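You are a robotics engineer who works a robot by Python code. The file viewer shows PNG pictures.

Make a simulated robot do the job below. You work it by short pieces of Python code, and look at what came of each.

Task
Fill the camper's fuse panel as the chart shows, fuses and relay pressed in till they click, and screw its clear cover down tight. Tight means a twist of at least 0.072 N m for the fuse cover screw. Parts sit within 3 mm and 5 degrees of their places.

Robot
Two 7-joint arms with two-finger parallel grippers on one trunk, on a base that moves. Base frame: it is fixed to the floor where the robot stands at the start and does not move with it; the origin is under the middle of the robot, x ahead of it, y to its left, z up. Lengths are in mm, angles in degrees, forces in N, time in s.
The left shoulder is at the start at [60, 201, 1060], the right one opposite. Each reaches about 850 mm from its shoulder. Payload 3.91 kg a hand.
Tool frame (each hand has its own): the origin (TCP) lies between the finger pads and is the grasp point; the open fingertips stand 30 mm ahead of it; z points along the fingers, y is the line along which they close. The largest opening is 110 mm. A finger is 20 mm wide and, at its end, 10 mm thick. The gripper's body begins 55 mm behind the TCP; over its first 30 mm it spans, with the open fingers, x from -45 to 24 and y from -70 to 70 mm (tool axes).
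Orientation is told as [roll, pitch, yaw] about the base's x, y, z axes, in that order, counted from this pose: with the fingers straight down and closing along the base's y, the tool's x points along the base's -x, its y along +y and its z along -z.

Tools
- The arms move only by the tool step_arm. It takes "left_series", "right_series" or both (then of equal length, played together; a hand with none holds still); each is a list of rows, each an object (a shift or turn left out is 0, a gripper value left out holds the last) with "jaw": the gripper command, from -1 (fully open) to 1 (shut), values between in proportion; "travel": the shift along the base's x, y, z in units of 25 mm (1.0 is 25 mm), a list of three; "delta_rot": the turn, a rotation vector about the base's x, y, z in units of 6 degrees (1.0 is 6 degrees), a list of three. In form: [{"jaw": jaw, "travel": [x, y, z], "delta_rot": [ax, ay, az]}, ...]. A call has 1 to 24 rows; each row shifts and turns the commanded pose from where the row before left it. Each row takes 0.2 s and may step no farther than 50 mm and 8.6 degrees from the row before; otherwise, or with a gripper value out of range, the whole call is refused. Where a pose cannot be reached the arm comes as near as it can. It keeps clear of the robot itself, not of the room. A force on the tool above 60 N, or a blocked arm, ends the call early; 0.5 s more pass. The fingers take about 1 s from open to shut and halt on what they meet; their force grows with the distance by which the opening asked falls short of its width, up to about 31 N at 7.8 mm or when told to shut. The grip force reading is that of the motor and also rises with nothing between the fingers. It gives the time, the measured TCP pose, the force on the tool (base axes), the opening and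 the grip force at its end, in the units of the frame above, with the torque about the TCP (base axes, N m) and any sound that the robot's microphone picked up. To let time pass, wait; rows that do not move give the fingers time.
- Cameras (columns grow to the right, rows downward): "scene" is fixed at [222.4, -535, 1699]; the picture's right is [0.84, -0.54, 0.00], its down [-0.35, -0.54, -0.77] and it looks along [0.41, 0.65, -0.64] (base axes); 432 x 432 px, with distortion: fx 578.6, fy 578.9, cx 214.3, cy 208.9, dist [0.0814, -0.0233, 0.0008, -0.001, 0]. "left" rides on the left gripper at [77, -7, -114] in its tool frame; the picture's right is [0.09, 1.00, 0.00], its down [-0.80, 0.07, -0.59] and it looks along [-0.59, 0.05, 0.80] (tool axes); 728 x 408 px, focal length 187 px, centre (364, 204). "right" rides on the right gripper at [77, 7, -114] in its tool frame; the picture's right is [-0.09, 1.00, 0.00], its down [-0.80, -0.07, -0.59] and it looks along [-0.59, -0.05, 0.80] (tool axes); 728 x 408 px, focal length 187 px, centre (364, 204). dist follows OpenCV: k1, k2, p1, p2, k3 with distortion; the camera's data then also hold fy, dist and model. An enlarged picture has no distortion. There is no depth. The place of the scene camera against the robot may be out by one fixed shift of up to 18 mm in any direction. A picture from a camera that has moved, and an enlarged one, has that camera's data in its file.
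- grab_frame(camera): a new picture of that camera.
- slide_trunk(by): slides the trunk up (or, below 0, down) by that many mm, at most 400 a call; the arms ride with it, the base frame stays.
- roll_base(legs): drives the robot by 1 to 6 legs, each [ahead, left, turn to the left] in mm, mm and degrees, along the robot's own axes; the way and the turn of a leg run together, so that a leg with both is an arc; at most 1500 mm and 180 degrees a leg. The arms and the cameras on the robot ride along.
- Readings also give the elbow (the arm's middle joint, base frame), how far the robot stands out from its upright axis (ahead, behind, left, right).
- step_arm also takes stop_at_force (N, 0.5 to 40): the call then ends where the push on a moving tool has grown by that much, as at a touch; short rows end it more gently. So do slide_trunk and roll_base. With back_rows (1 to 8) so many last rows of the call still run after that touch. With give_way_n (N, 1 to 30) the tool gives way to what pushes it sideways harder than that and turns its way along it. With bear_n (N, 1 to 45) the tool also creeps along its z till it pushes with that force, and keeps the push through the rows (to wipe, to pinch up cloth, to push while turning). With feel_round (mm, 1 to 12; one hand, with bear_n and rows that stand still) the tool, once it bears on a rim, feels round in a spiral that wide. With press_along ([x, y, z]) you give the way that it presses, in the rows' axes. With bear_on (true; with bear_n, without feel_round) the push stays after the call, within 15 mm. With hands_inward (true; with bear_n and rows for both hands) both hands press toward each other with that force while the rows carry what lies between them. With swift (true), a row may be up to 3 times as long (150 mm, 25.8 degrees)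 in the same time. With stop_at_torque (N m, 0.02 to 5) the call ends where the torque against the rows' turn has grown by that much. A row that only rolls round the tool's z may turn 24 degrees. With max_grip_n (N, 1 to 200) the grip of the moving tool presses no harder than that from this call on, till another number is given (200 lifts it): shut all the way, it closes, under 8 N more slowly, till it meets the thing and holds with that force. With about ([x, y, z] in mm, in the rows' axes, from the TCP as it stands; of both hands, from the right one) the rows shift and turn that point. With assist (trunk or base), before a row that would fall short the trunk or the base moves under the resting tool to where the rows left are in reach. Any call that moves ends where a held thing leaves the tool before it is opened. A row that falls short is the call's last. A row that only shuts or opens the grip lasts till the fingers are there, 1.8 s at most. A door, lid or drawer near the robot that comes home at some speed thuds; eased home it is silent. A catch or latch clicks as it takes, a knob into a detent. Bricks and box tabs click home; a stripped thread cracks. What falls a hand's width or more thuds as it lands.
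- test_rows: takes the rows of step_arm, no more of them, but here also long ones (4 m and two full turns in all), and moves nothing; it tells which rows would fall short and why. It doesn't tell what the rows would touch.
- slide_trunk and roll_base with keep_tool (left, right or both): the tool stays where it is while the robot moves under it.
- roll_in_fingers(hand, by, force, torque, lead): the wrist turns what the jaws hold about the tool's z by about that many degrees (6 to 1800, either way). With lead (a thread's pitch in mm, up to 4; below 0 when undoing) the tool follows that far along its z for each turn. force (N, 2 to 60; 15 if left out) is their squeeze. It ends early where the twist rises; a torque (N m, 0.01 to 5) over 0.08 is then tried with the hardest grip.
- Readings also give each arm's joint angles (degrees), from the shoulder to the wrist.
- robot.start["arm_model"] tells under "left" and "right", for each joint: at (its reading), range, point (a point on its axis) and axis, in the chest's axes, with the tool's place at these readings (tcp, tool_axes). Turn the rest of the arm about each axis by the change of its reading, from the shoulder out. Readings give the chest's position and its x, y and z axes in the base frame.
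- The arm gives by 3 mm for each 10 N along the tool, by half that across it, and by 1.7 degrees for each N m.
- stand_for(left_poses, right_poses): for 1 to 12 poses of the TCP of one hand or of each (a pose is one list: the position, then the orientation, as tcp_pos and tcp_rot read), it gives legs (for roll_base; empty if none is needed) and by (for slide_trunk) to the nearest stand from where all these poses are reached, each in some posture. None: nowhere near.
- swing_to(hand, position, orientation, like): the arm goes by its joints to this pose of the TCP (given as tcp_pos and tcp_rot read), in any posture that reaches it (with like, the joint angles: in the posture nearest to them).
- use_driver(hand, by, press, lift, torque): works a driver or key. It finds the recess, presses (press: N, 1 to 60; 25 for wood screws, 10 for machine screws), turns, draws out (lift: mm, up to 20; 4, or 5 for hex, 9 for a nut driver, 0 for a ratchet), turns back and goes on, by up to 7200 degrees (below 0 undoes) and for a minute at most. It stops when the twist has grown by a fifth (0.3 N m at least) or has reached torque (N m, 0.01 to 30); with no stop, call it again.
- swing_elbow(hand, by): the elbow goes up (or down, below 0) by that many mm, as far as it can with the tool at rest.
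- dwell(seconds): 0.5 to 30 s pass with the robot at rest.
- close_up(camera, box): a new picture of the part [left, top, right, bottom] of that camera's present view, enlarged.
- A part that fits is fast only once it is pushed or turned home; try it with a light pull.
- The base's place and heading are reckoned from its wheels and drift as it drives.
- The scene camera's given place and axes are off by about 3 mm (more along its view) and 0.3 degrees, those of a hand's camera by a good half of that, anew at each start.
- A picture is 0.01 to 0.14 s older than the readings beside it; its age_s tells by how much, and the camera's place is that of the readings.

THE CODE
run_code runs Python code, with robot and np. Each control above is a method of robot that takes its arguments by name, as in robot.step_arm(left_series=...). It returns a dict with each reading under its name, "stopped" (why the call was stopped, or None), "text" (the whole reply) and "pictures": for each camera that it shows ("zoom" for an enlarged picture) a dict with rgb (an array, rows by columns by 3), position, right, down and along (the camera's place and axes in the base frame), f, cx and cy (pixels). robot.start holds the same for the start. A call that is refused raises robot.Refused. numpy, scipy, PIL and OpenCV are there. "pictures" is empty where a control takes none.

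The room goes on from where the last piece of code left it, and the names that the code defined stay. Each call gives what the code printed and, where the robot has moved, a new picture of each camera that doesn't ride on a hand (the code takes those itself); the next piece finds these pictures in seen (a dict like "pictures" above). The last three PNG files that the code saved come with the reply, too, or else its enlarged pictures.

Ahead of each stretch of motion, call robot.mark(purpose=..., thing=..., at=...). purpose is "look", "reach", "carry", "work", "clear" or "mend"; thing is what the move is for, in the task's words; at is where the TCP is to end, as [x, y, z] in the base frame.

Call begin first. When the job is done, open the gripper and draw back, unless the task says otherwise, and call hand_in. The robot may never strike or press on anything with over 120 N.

Request:
begin()

```text
The code runs in /workdir/runs/start0.
t: 0.0
left_tcp_pos: [345.9, 280.0, 1163.1]
left_tcp_rot: [0.1, 0.1, 0.0]
left_wrist_force: [-0.3, 0.2, -0.6]
left_moment: [-0.01, -0.03, -0.02]
left_grip_width: 110.0
left_grasp_force: 0.1
left_joint angles: [2.8, -4.2, 8.5, 97.7, -19.3, 88.7, 6.5]
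left_elbow: [36.9, 315.2, 1376.6]
right_tcp_pos: [399.1, -387.1, 1099.0]
right_tcp_rot: [0.0, 0.1, 0.1]
right_wrist_force: [0.4, -0.9, 0.2]
right_moment: [-0.02, 0.03, -0.03]
right_grip_width: 110.1
right_grasp_force: 0.0
right_joint angles: [11.2, 6.8, -4.0, 90.9, -19.3, 77.5, -11.7]
right_elbow: [99.1, -326.2, 1371.2]
trunk travel left (down, up): [-504.0, 86.0]
robot x, y, heading: [-0.3, -0.9, 0.0]
stands out: [444.0, 287.0, 379.0, 456.0]
chest position: [1.1, -0.5, 1059.2]
chest axes: [[1.0, 0.0, -0.0011], [0.0, 1.0, 0.0002], [0.0011, -0.0002, 1.0]]
at 0 s; pictures: scene
```

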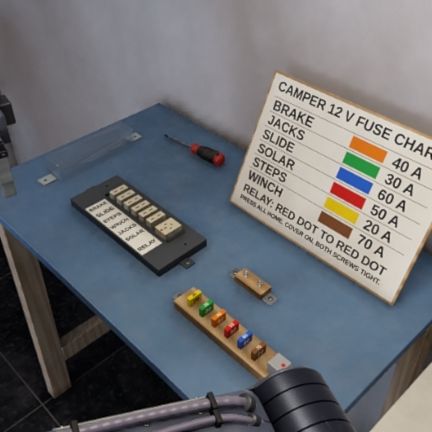

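```python
from PIL import Image
import json
print(robot.start.keys())
for k,v in robot.start.items():
    if k not in ('pictures',): print(k, v)
def save(p,name):
    Image.fromarray(p['rgb']).save(name)
Z={}
for n,b in dict(panel=[60,160,220,320],chart=[220,60,432,310],rack=[160,250,310,400]).items():
    r=robot.close_up(camera='scene',box=b)
    p=r['pictures']['zoom']; Z[n]=p
    print({k:v for k,v in p.items() if k!='rgb'},p['rgb'].shape)
    save(p,n+'.png')
```

```text
dict_keys(['stopped', 'text', 't', 'left_tcp_pos', 'left_tcp_rot', 'left_wrist_force', 'left_moment', 'left_grip_width', 'left_grasp_force', 'left_joint angles', 'left_elbow', 'right_tcp_pos', 'right_tcp_rot', 'right_wrist_force', 'right_moment', 'right_grip_width', 'right_grasp_force', 'right_joint angles', 'right_elbow', 'trunk travel left (down, up)', 'robot x, y, heading', 'stands out', 'chest position', 'chest axes', 'pictures', 'arm_model'])
stopped None
text t: 0.0
left_tcp_pos: [345.9, 280.0, 1163.1]
left_tcp_rot: [0.1, 0.1, 0.0]
left_wrist_force: [-0.3, 0.2, -0.6]
left_moment: [-0.01, -0.03, -0.02]
left_grip_width: 110.0
left_grasp_force: 0.1
left_joint angles: [2.8, -4.2, 8.5, 97.7, -19.3, 88.7, 6.5]
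left_elbow: [36.9, 315.2, 1376.6]
right_tcp_pos: [399.1, -387.1, 1099.0]
right_tcp_rot: [0.0, 0.1, 0.1]
right_wrist_force: [0.4, -0.9, 0.2]
right_moment: [-0.02, 0.03, -0.03]
right_grip_width: 110.1
right_grasp_force: 0.0
right_joint angles: [11.2, 6.8, -4.0, 90.9, -19.3, 77.5, -11.7]
right_elbow: [99.1, -326.2, 1371.2]
trunk travel left (down, up): [-504.0, 86.0]
robot x, y, heading: [-0.3, -0.9, 0.0]
stands out: [444.0, 287.0, 379.0, 456.0]
chest position: [1.1, -0.5, 1059.2]
chest axes: [[1.0, 0.0, -0.0011], [0.0, 1.0, 0.0002], [0.0011, -0.0002, 1.0]]
t 0.0
left_tcp_pos [345.9, 280.0, 1163.1]
left_tcp_rot [0.1, 0.1, 0.0]
left_wrist_force [-0.3, 0.2, -0.6]
left_moment [-0.01, -0.03, -0.02]
left_grip_width 110.0
left_grasp_force 0.1
left_joint angles [2.8, -4.2, 8.5, 97.7, -19.3, 88.7, 6.5]
left_elbow [36.9, 315.2, 1376.6]
right_tcp_pos [399.1, -387.1, 1099.0]
right_tcp_rot [0.0, 0.1, 0.1]
right_wrist_force [0.4, -0.9, 0.2]
right_moment [-0.02, 0.03, -0.03]
right_grip_width 110.1
right_grasp_force 0.0
right_joint angles [11.2, 6.8, -4.0, 90.9, -19.3, 77.5, -11.7]
right_elbow [99.1, -326.2, 1371.2]
trunk travel left (down, up) [-504.0, 86.0]
robot x, y, heading [-0.3, -0.9, 0.0]
stands out [444.0, 287.0, 379.0, 456.0]
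chest position [1.1, -0.5, 1059.2]
chest axes [[1.0, 0.0, -0.0011], [0.0, 1.0, 0.0002], [0.0011, -0.0002, 1.0]]
arm_model {'left': {'at': [2.83, -4.24, 8.55, 97.68, -19.33, 88.65, 6.51], 'range': [[-129.0, 129.0], [-84.0, 118.0], [-147.0, 147.0], [2.0, 152.0], [-164.0, 164.0], [-115.0, 115.0], [-172.0, 172.0]], 'point': [[59.0, 146.4, -150.9], [58.8, 201.6, 0.3], [51.2, 235.9, 95.4], [33.5, 316.1, 317.3], [132.7, 304.8, 315.0], [343.4, 280.7, 310.3], [343.5, 280.7, 240.3]], 'axis': [[-0.001, 0.3431, 0.9393], [-0.049, 0.9382, -0.3427], [0.0749, -0.3387, -0.9379], [0.0996, 0.9384, -0.3309], [-0.9933, 0.1133, 0.0223], [0.1133, 0.9936, 0.0], [-0.0011, 0.0001, 1.0]], 'slides': [False, False, False, False, False, False, False], 'tcp': [343.7, 280.7, 105.3], 'tool_axes': [[-1.0, 0.0, -0.0011], [0.0, 1.0, -0.0001], [0.0011, -0.0001, -1.0]]}, 'right': {'at': [11.15, 6.85, -3.99, 90.93, -19.33, 77.54, -11.67], 'range': [[-129.0, 129.0], [-84.0, 118.0], [-147.0, 147.0], [2.0, 152.0], [-164.0, 164.0], [-115.0, 115.0], [-172.0, 172.0]], 'point': [[59.0, -146.1, -150.9], [58.8, -201.2, 0.3], [70.6, -237.9, 94.1], [98.0, -323.6, 313.0], [193.5, -343.3, 291.5], [396.5, -385.2, 246.0], [396.5, -385.2, 176.0]], 'axis': [[0.001, 0.3427, -0.9394], [0.1931, 0.9217, 0.3365], [0.116, -0.362, 0.925], [0.2604, 0.9097, 0.3234], [0.9565, -0.1974, -0.2147], [0.2022, 0.9794, 0.0001], [0.0011, -0.0002, -1.0]], 'slides': [False, False, False, False, False, False, False], 'tcp': [396.7, -385.2, 41.0], 'tool_axes': [[-1.0, 0.0, -0.0011], [0.0, 1.0, -0.0002], [0.0011, -0.0002, -1.0]]}}
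{'position': array([ 222.4, -535. , 1699. ]), 'right': array([ 0.8419, -0.5396,  0.    ]), 'down': array([-0.3461, -0.5401, -0.7671]), 'along': array([ 0.4139,  0.6459, -0.6415]), 'f': 1567.0, 'cx': 415.8, 'cy': 132.2, 'age_s': 0.078} (432, 432, 3)
{'position': array([ 222.4, -535. , 1699. ]), 'right': array([ 0.8419, -0.5396,  0.    ]), 'down': array([-0.3461, -0.5401, -0.7671]), 'along': array([ 0.4139,  0.6459, -0.6415]), 'f': 1004.2, 'cx': 48.9, 'cy': 257.0, 'age_s': 0.078} (432, 432, 3)
{'position': array([ 222.4, -535. , 1699. ]), 'right': array([ 0.8419, -0.5396,  0.    ]), 'down': array([-0.3461, -0.5401, -0.7671]), 'along': array([ 0.4139,  0.6459, -0.6415]), 'f': 1669.8, 'cx': 156.3, 'cy': -116.2, 'age_s': 0.078} (432, 432, 3)
at 0 s; pictures: panel.png, chart.png, rack.png
```

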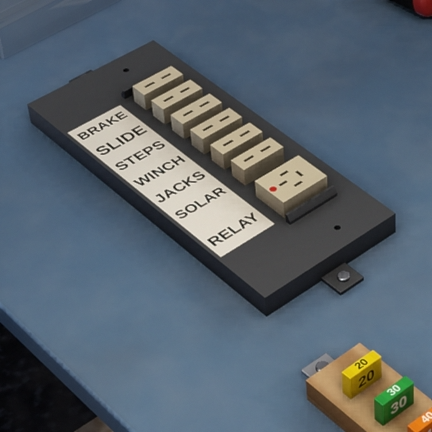

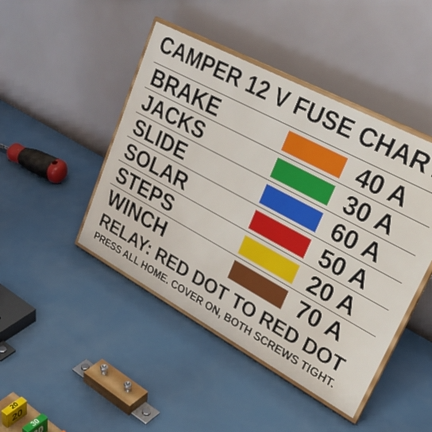

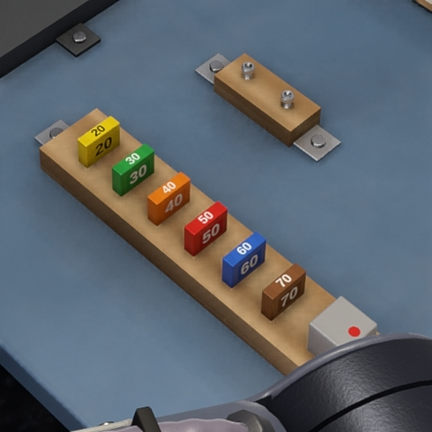

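```python
for n,b in dict(cover=[30,100,150,220],driver=[155,110,235,190],screws=[222,255,286,319]).items():
    r=robot.close_up(camera='scene',box=b)
    p=r['pictures']['zoom']; Z[n]=p
    print({k:v for k,v in p.items() if k in('f','cx','cy')},p['rgb'].shape)
    Image.fromarray(p['rgb']).resize((864,864),Image.LANCZOS).save(n+'.png')
```

```text
{'f': 2091.5, 'cx': 661.7, 'cy': 392.0} (432, 432, 3)
{'f': 3127.6, 'cx': 320.1, 'cy': 533.6} (432, 432, 3)
{'f': 3914.5, 'cx': -52.3, 'cy': -310.8} (432, 432, 3)
at 0 s; pictures: cover.png, driver.png, screws.png
```

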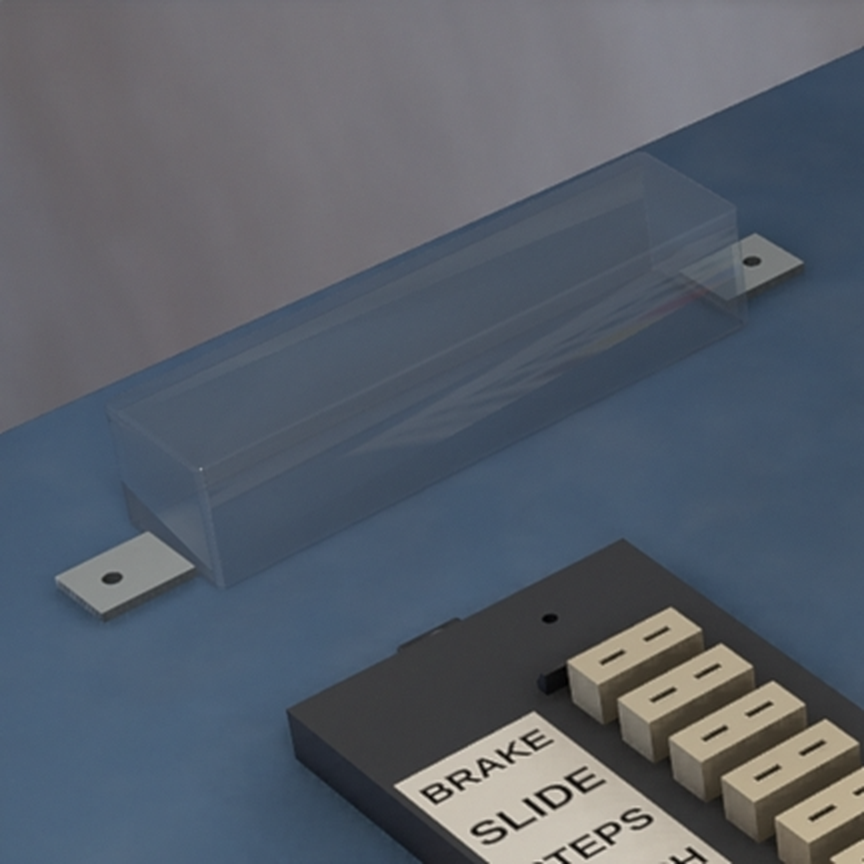

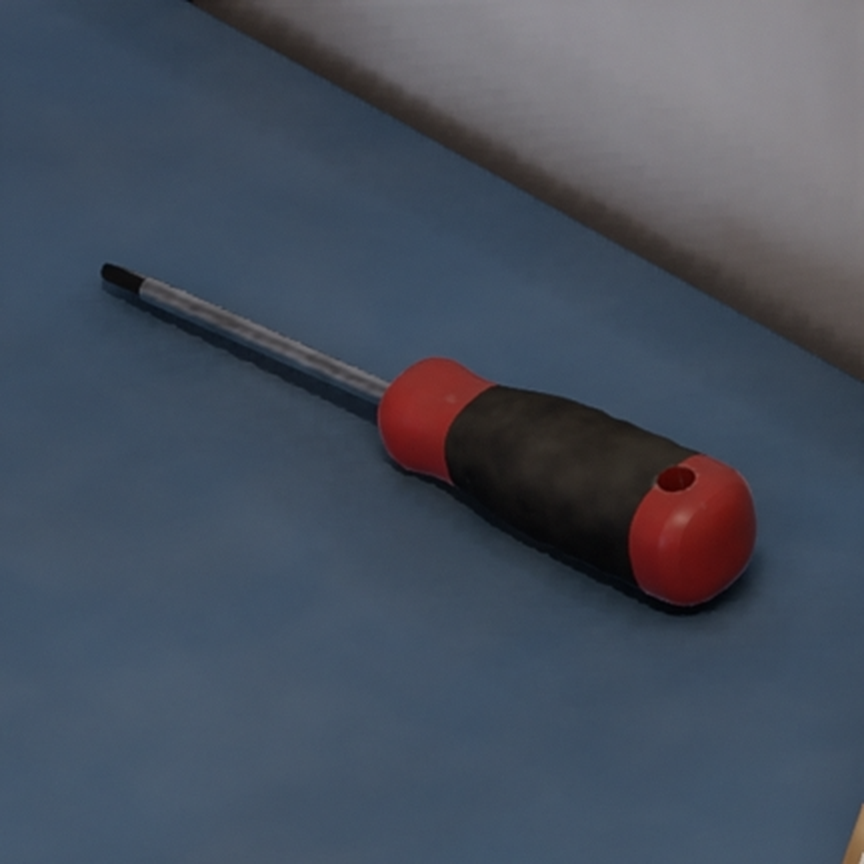

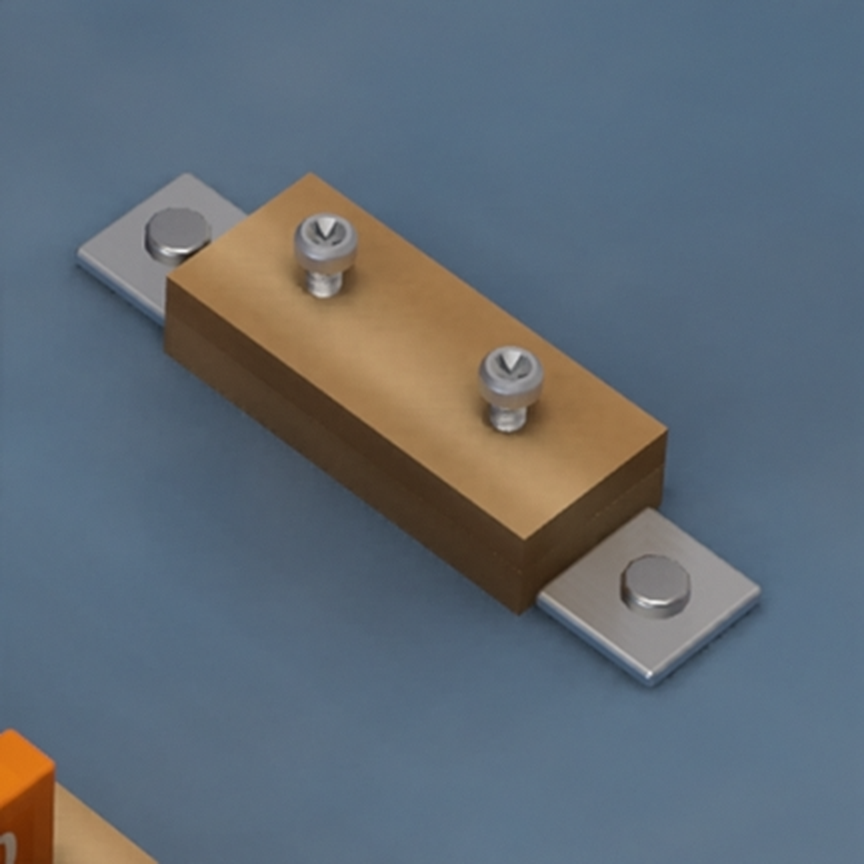

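```python
H0={}
for c in ('left','right'):
    p=robot.grab_frame(camera=c)['pictures'][c]; H0[c]=p
    print({k:v for k,v in p.items() if k!='rgb'})
    Image.fromarray(p['rgb']).resize((1456,816),Image.LANCZOS).save(c+'0.png')
p=robot.grab_frame(camera='scene')['pictures']['scene']; S0=p
print({k:v for k,v in p.items() if k!='rgb'})
Image.fromarray(p['rgb']).resize((1296,1296),Image.LANCZOS).save('s0.png')
```

```text
{'position': array([ 268.2,  273. , 1278.6]), 'right': array([-8.88e-02,  9.96e-01,  3.00e-04]), 'down': array([0.8014, 0.0712, 0.5937]), 'along': array([ 0.5914,  0.053 , -0.8046]), 'f': 187.4, 'cx': 364.0, 'cy': 204.0, 'age_s': 0.03}
{'position': array([ 321.2, -379.5, 1212.9]), 'right': array([ 0.0887,  0.996 , -0.0012]), 'down': array([ 0.8024, -0.0707,  0.5925]), 'along': array([ 0.5901, -0.0535, -0.8055]), 'f': 187.4, 'cx': 364.0, 'cy': 204.0, 'age_s': 0.027}
{'position': array([ 222.4, -535. , 1699. ]), 'right': array([ 0.8419, -0.5396,  0.    ]), 'down': array([-0.3461, -0.5401, -0.7671]), 'along': array([ 0.4139,  0.6459, -0.6415]), 'f': 578.6, 'cx': 214.3, 'cy': 208.9, 'fy': 578.9, 'dist': array([ 0.0814, -0.0233,  0.0008, -0.001 ,  0.    ]), 'model': 'radial', 'age_s': 0.078}
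at 0 s; pictures: left0.png, right0.png, s0.png
```

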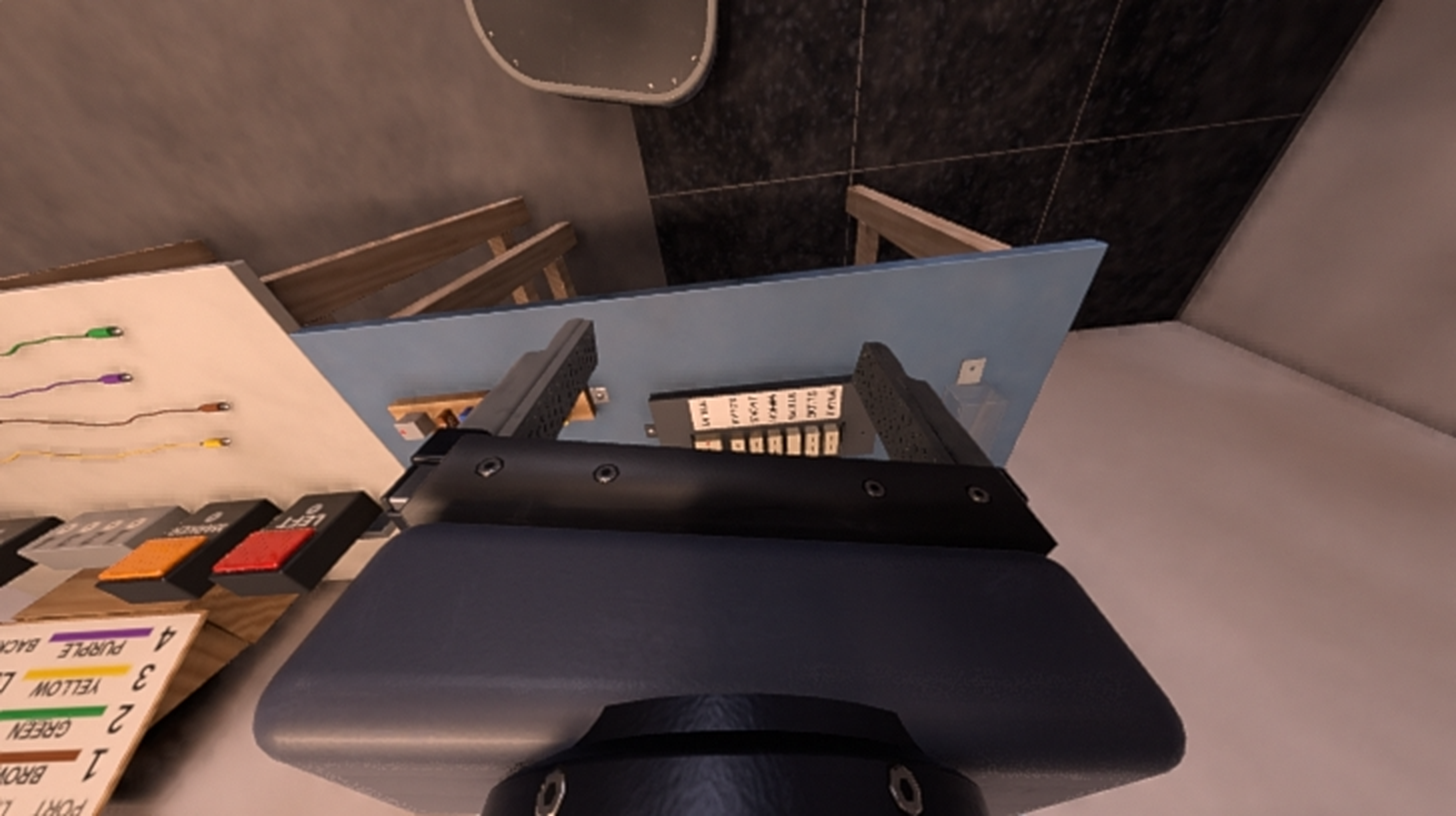

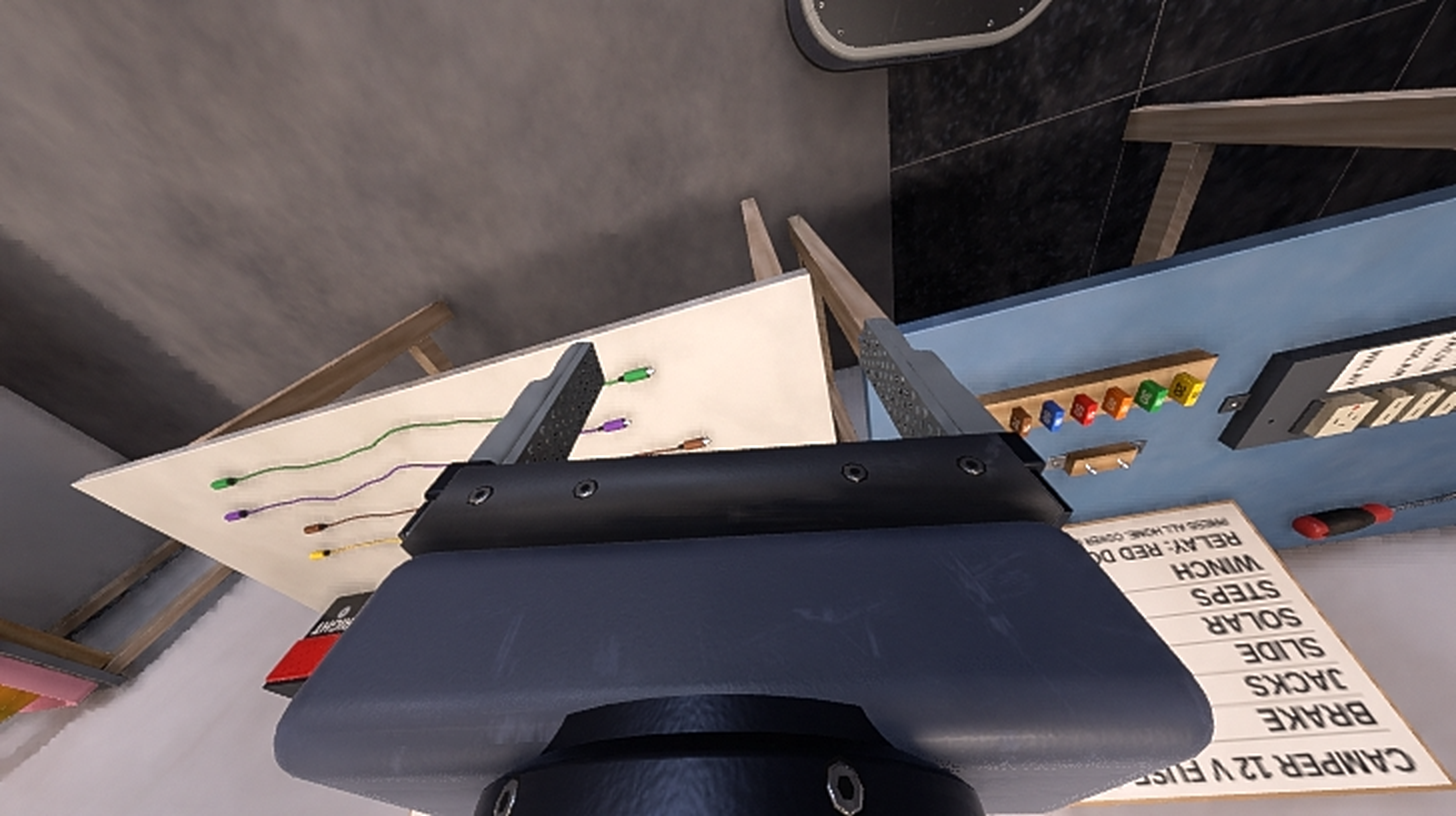

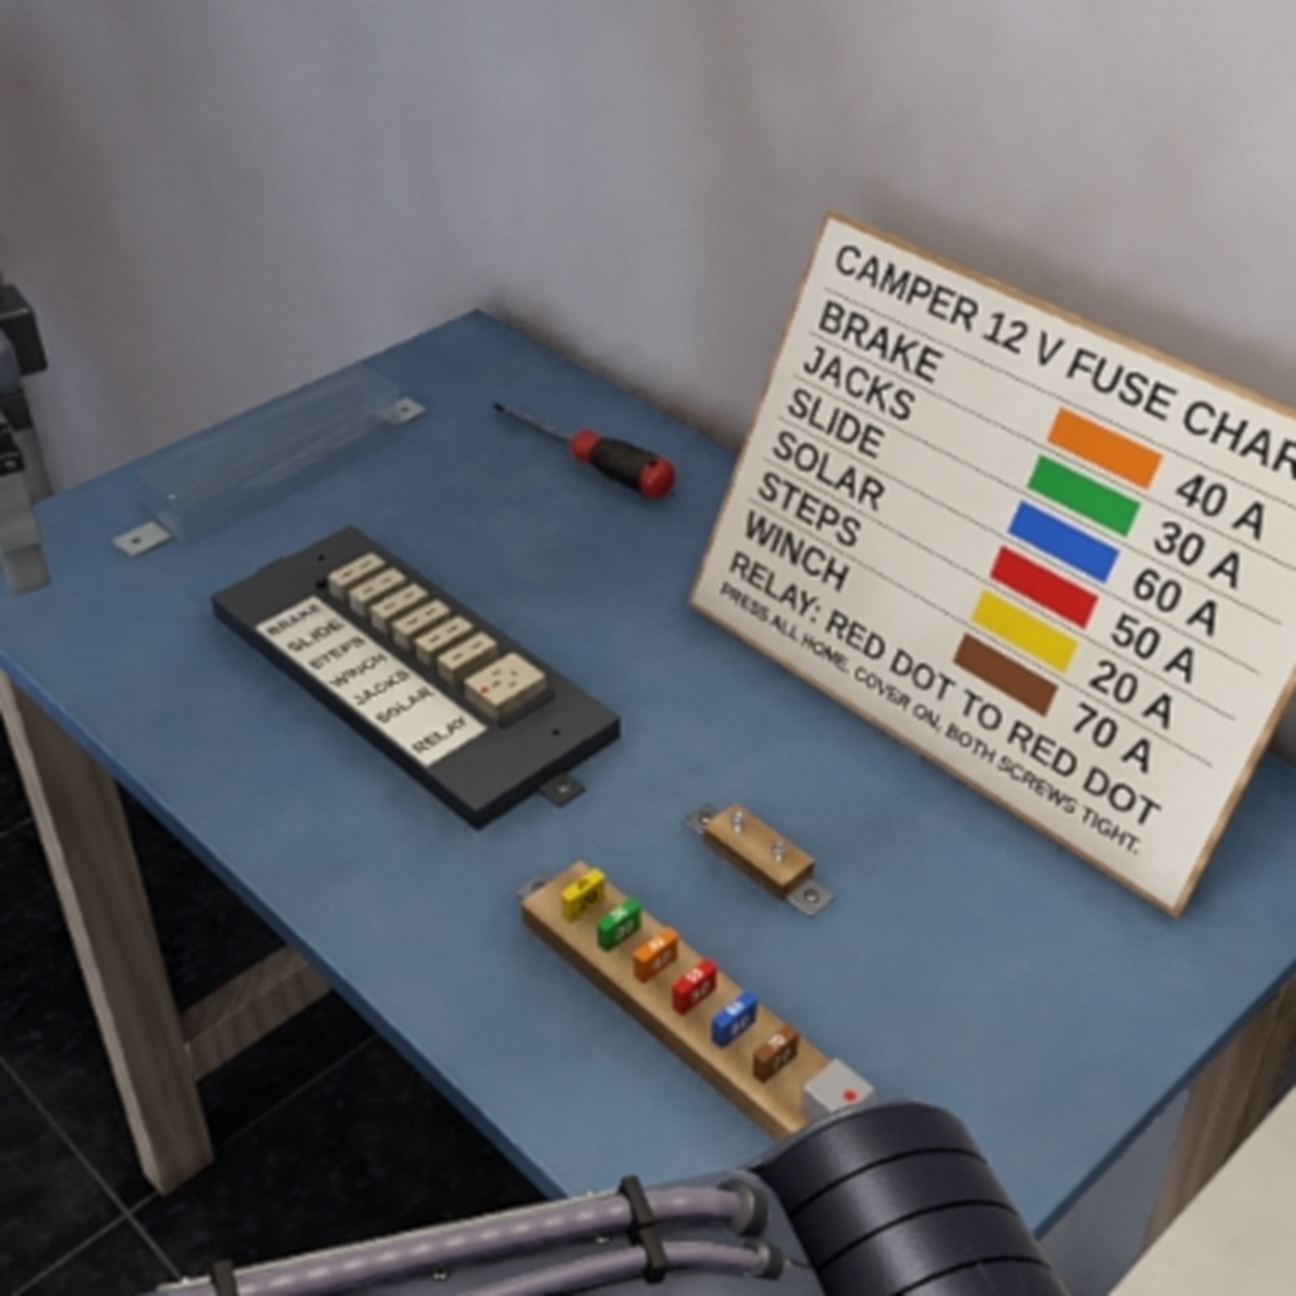

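```python
import cv2
from PIL import ImageDraw
from scipy.spatial.transform import Rotation as Rot
from scipy.optimize import least_squares
np.set_printoptions(precision=2,suppress=True,linewidth=150)
def ray(p,u,v):
    d=p['along']+p['right']*(u-p['cx'])/p['f']+p['down']*(v-p['cy'])/p.get('fy',p['f'])
    return np.array(p['position'],float),d/np.linalg.norm(d)
def proj(p,X):
    X=np.asarray(X,float)-p['position']
    z=X@p['along']
    return np.stack([p['cx']+p['f']*(X@p['right'])/z,p['cy']+p.get('fy',p['f'])*(X@p['down'])/z],-1)
def onz(p,u,v,z):
    o,d=ray(p,u,v); return o+d*(z-o[2])/d[2]
def tri(obs):
    A=np.zeros((3,3));b=np.zeros(3);R=[]
    for p,u,v in obs:
        o,d=ray(p,u,v);M=np.eye(3)-np.outer(d,d);A+=M;b+=M@o;R.append((o,M))
    X=np.linalg.solve(A,b)
    return X,[round(float(np.linalg.norm(M@(X-o))),2) for o,M in R]
def zoom(cam,box,name,s=2):
    p=robot.close_up(camera=cam,box=[int(x) for x in box])['pictures']['zoom']
    q=dict(p); h,w=p['rgb'].shape[:2]
    q['rgb']=np.array(Image.fromarray(p['rgb']).resize((int(w*s),int(h*s)),Image.LANCZOS))
    q['f']=p['f']*s; q['cx']=(p['cx']+.5)*s-.5; q['cy']=(p['cy']+.5)*s-.5; q['cam']=cam
    Z[name]=q; save(q,name+'.png'); return q
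a=zoom('left',[310,175,450,245],'l_panel'); print(a['rgb'].shape,a['f'],a['cx'],a['cy'])
a=zoom('right',[600,150,728,235],'r_panel'); print(a['rgb'].shape,a['f'],a['cx'],a['cy'])
a=zoom('right',[490,165,620,245],'r_rack'); print(a['rgb'].shape,a['f'],a['cx'],a['cy'])
```

```text
(816, 1456, 3) 1949.2 562.1 346.1
(816, 1456, 3) 1799.2 -2037.9 518.9
(816, 1456, 3) 1911.6 -1219.7 398.3
at 0 s; pictures: l_panel.png, r_panel.png, r_rack.png
```

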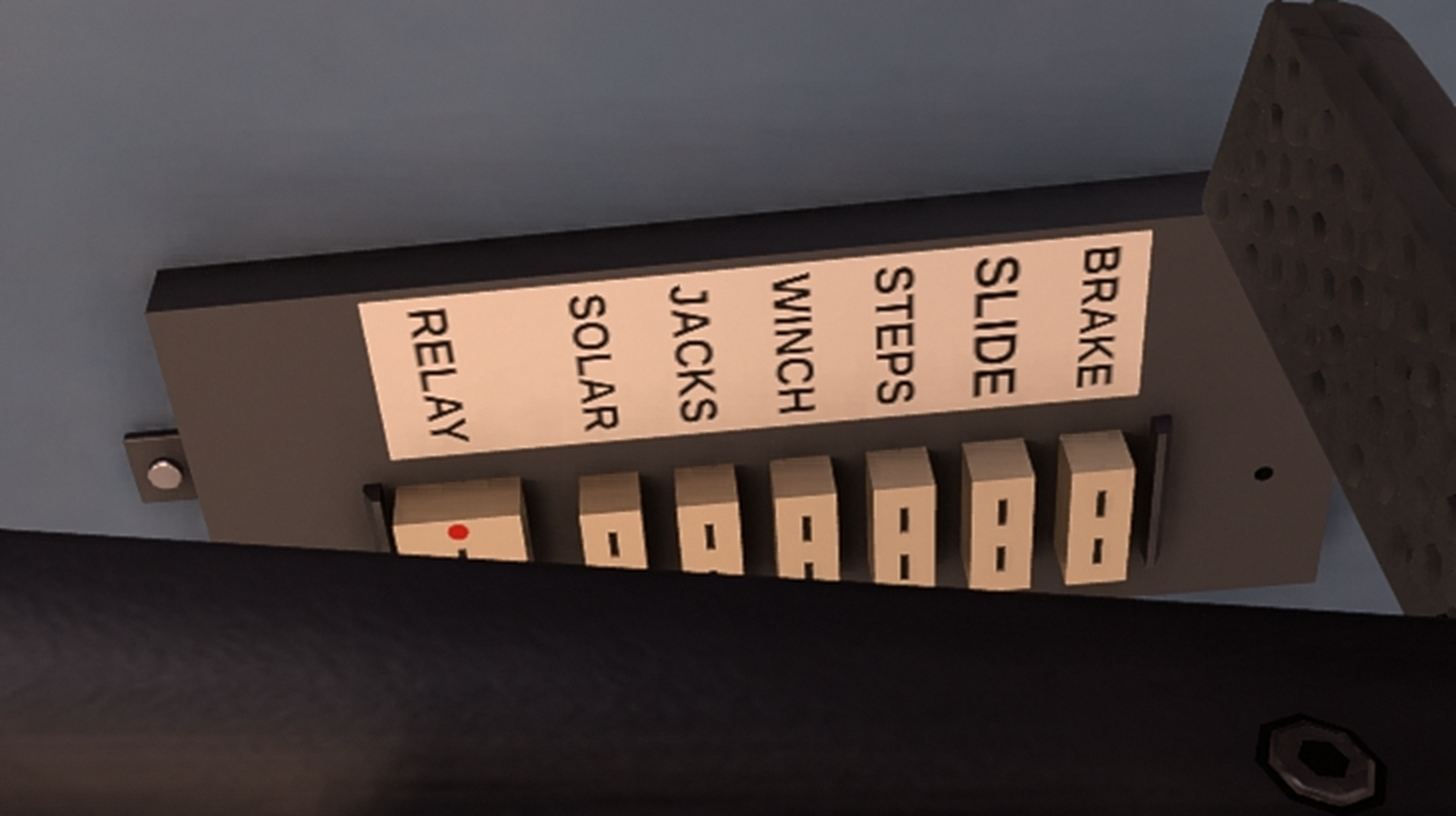

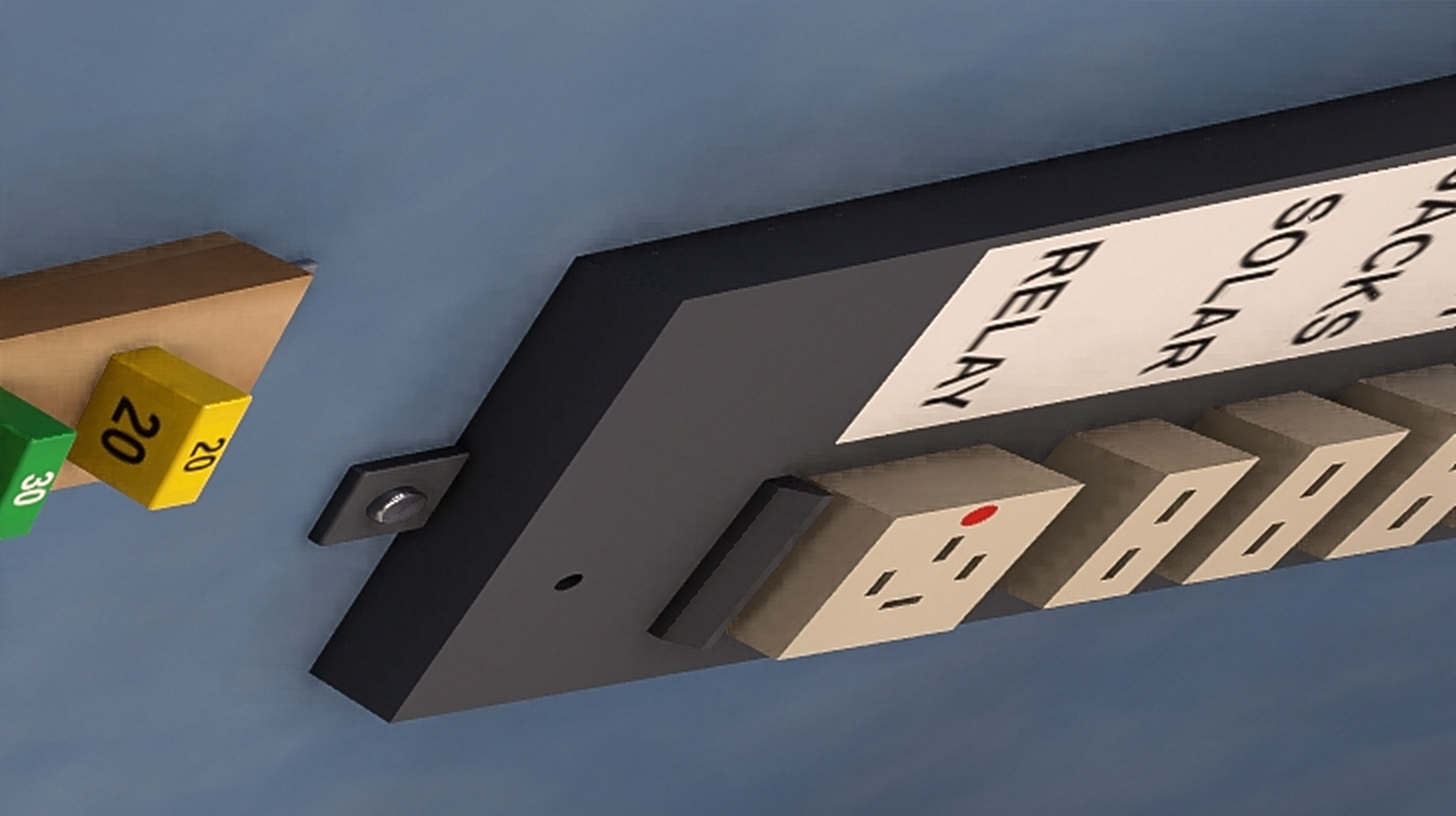

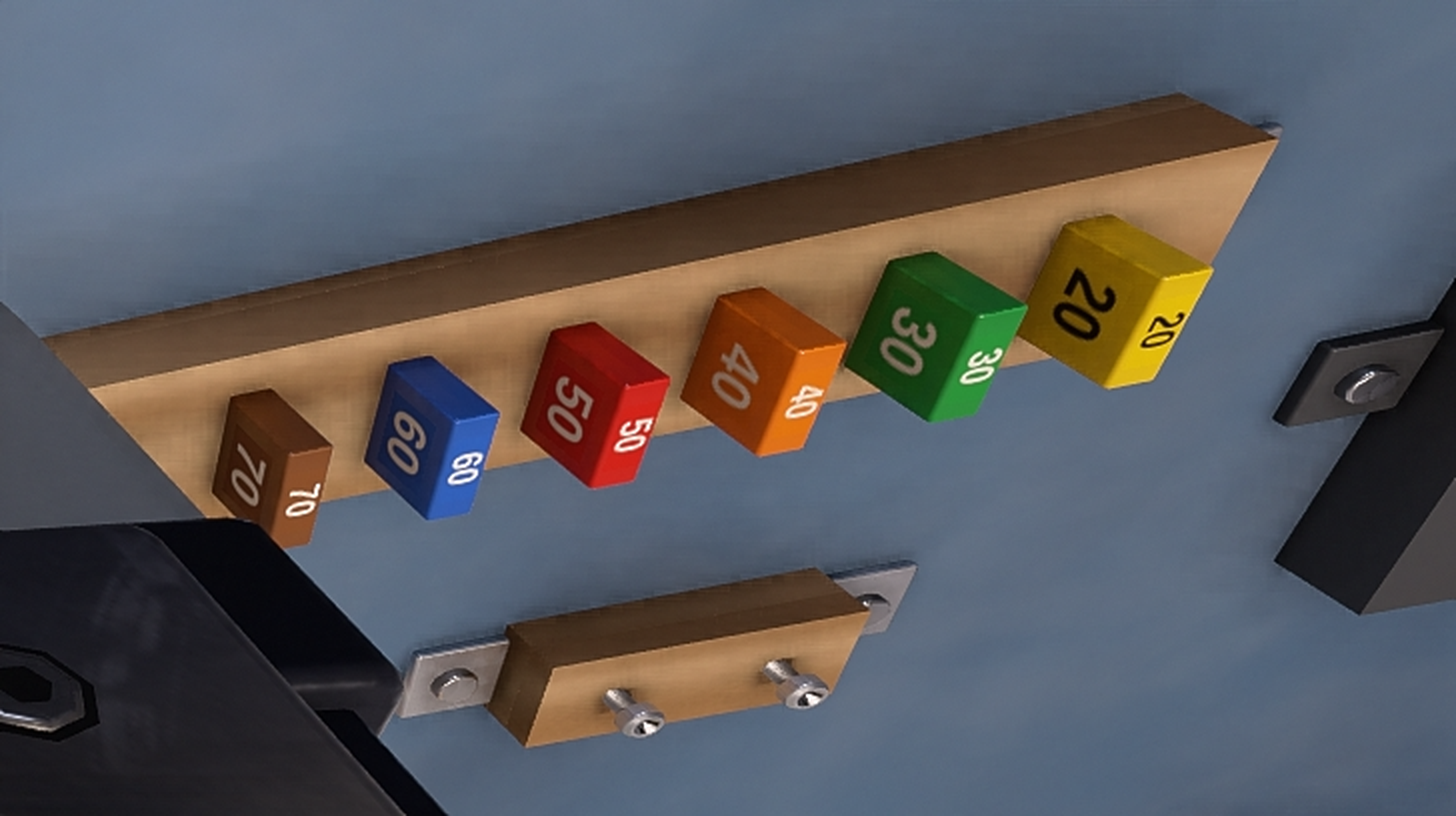

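```python
a=zoom('scene',[96,170,168,242],'s_p1')
a=zoom('scene',[140,205,212,277],'s_p2')
a=zoom('scene',[168,280,240,352],'s_r1')
```

```text
at 0 s; pictures: s_p1.png, s_p2.png, s_r1.png
```

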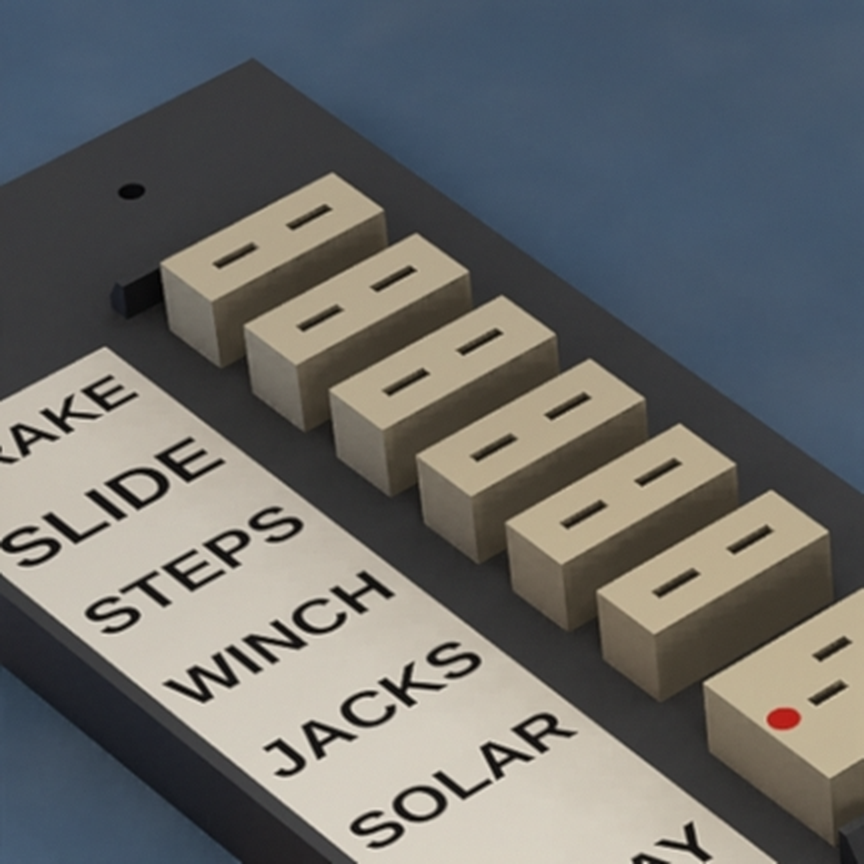

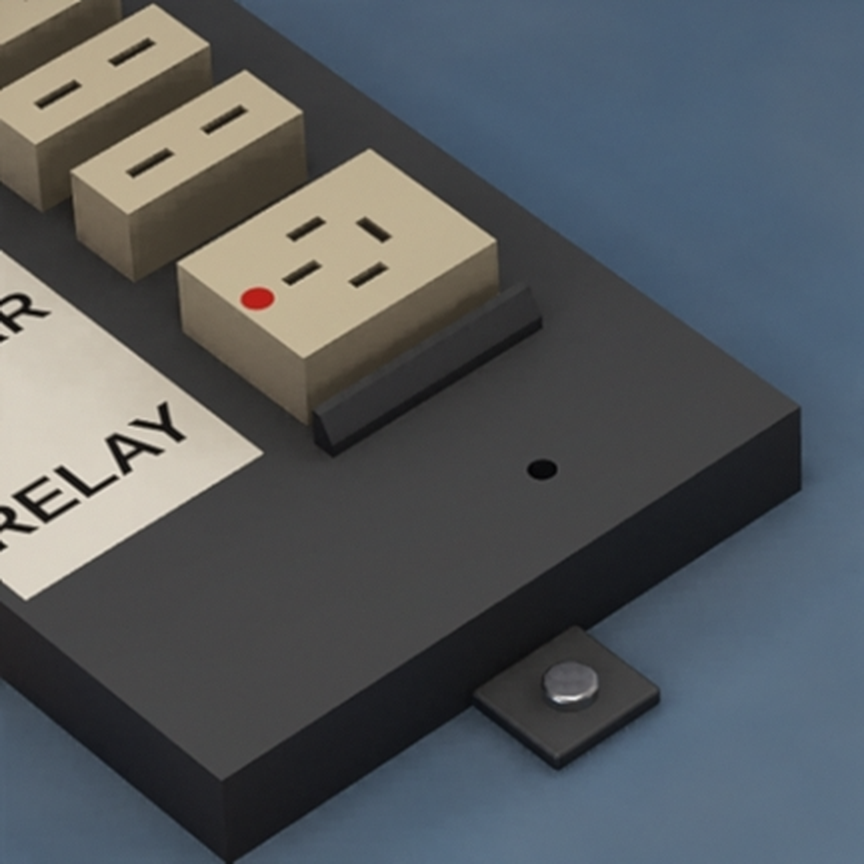

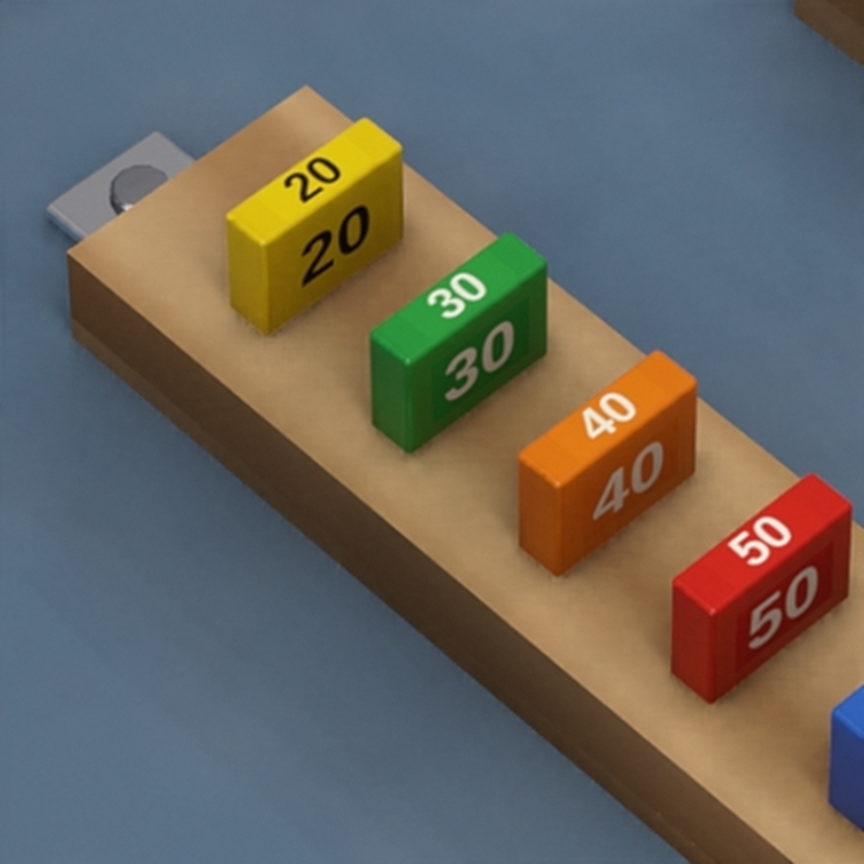

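```python
L,R_,S1,S2=Z['l_panel'],Z['r_panel'],Z['s_p1'],Z['s_p2']
pts={'reddot':[(L,458,532),(R_,979,516),(S2,257,298)],
'labelA':[(L,359,304),(R_,989,249),(S2,25,599)],
'labelB':[(L,391,460),(R_,836,443),(S2,263,453)],
'corner':[(L,146,313),(R_,683,300),(S2,224,779)],
'cornerbot':[(L,158,270),(R_,577,257),(S2,229,862)],
'slot6a':[(L,614,544),(R_,1175,505),(S2,150,162)],
'bolt':[(L,164,475),(R_,400,507),(S2,570,681)]}
for k,o in pts.items():
    X,e=tri(o[:2]); print(k,X,e,'scene',proj(S2,X),o[2][1:],tri(o))
a=zoom('scene',[225,315,297,387],'s_r2')
a=zoom('left',[185,175,315,240],'l_rack')
a=zoom('left',[430,165,560,240],'l_cover')
```

```text
reddot [620.94 276.47 885.31] [0.66, 0.66] scene [304.08 322.56] (257, 298) (array([617.57, 277.59, 888.44]), [1.58, 4.43, 5.23])
labelA [559.24 246.84 869.47] [0.75, 0.75] scene [ 74.32 623.29] (25, 599) (array([556.1 , 248.17, 872.59]), [1.85, 4.38, 5.25])
labelB [610.25 256.94 869.55] [0.9, 0.9] scene [309.53 476.24] (263, 453) (array([606.98, 258.11, 872.62]), [1.77, 4.32, 5.07])
corner [567.02 192.29 869.28] [0.79, 0.79] scene [270.12 802.86] (224, 779) (array([564.19, 193.85, 872.07]), [1.7, 4.09, 4.75])
cornerbot [566.97 192.11 849.68] [0.8, 0.8] scene [277.13 885.76] (229, 862) (array([563.98, 193.68, 852.64]), [1.8, 4.24, 4.98])
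slot6a [622.11 318.86 884.65] [0.68, 0.68] scene [194.65 188.36] (150, 162) (array([618.86, 319.81, 887.89]), [1.63, 4.39, 5.32])
bolt [633.01 192.61 855.66] [0.97, 0.97] scene [615.39 705.67] (570, 681) (array([629.88, 194.11, 858.62]), [1.65, 4.3, 4.86])
at 0 s; pictures: s_r2.png, l_rack.png, l_cover.png
```

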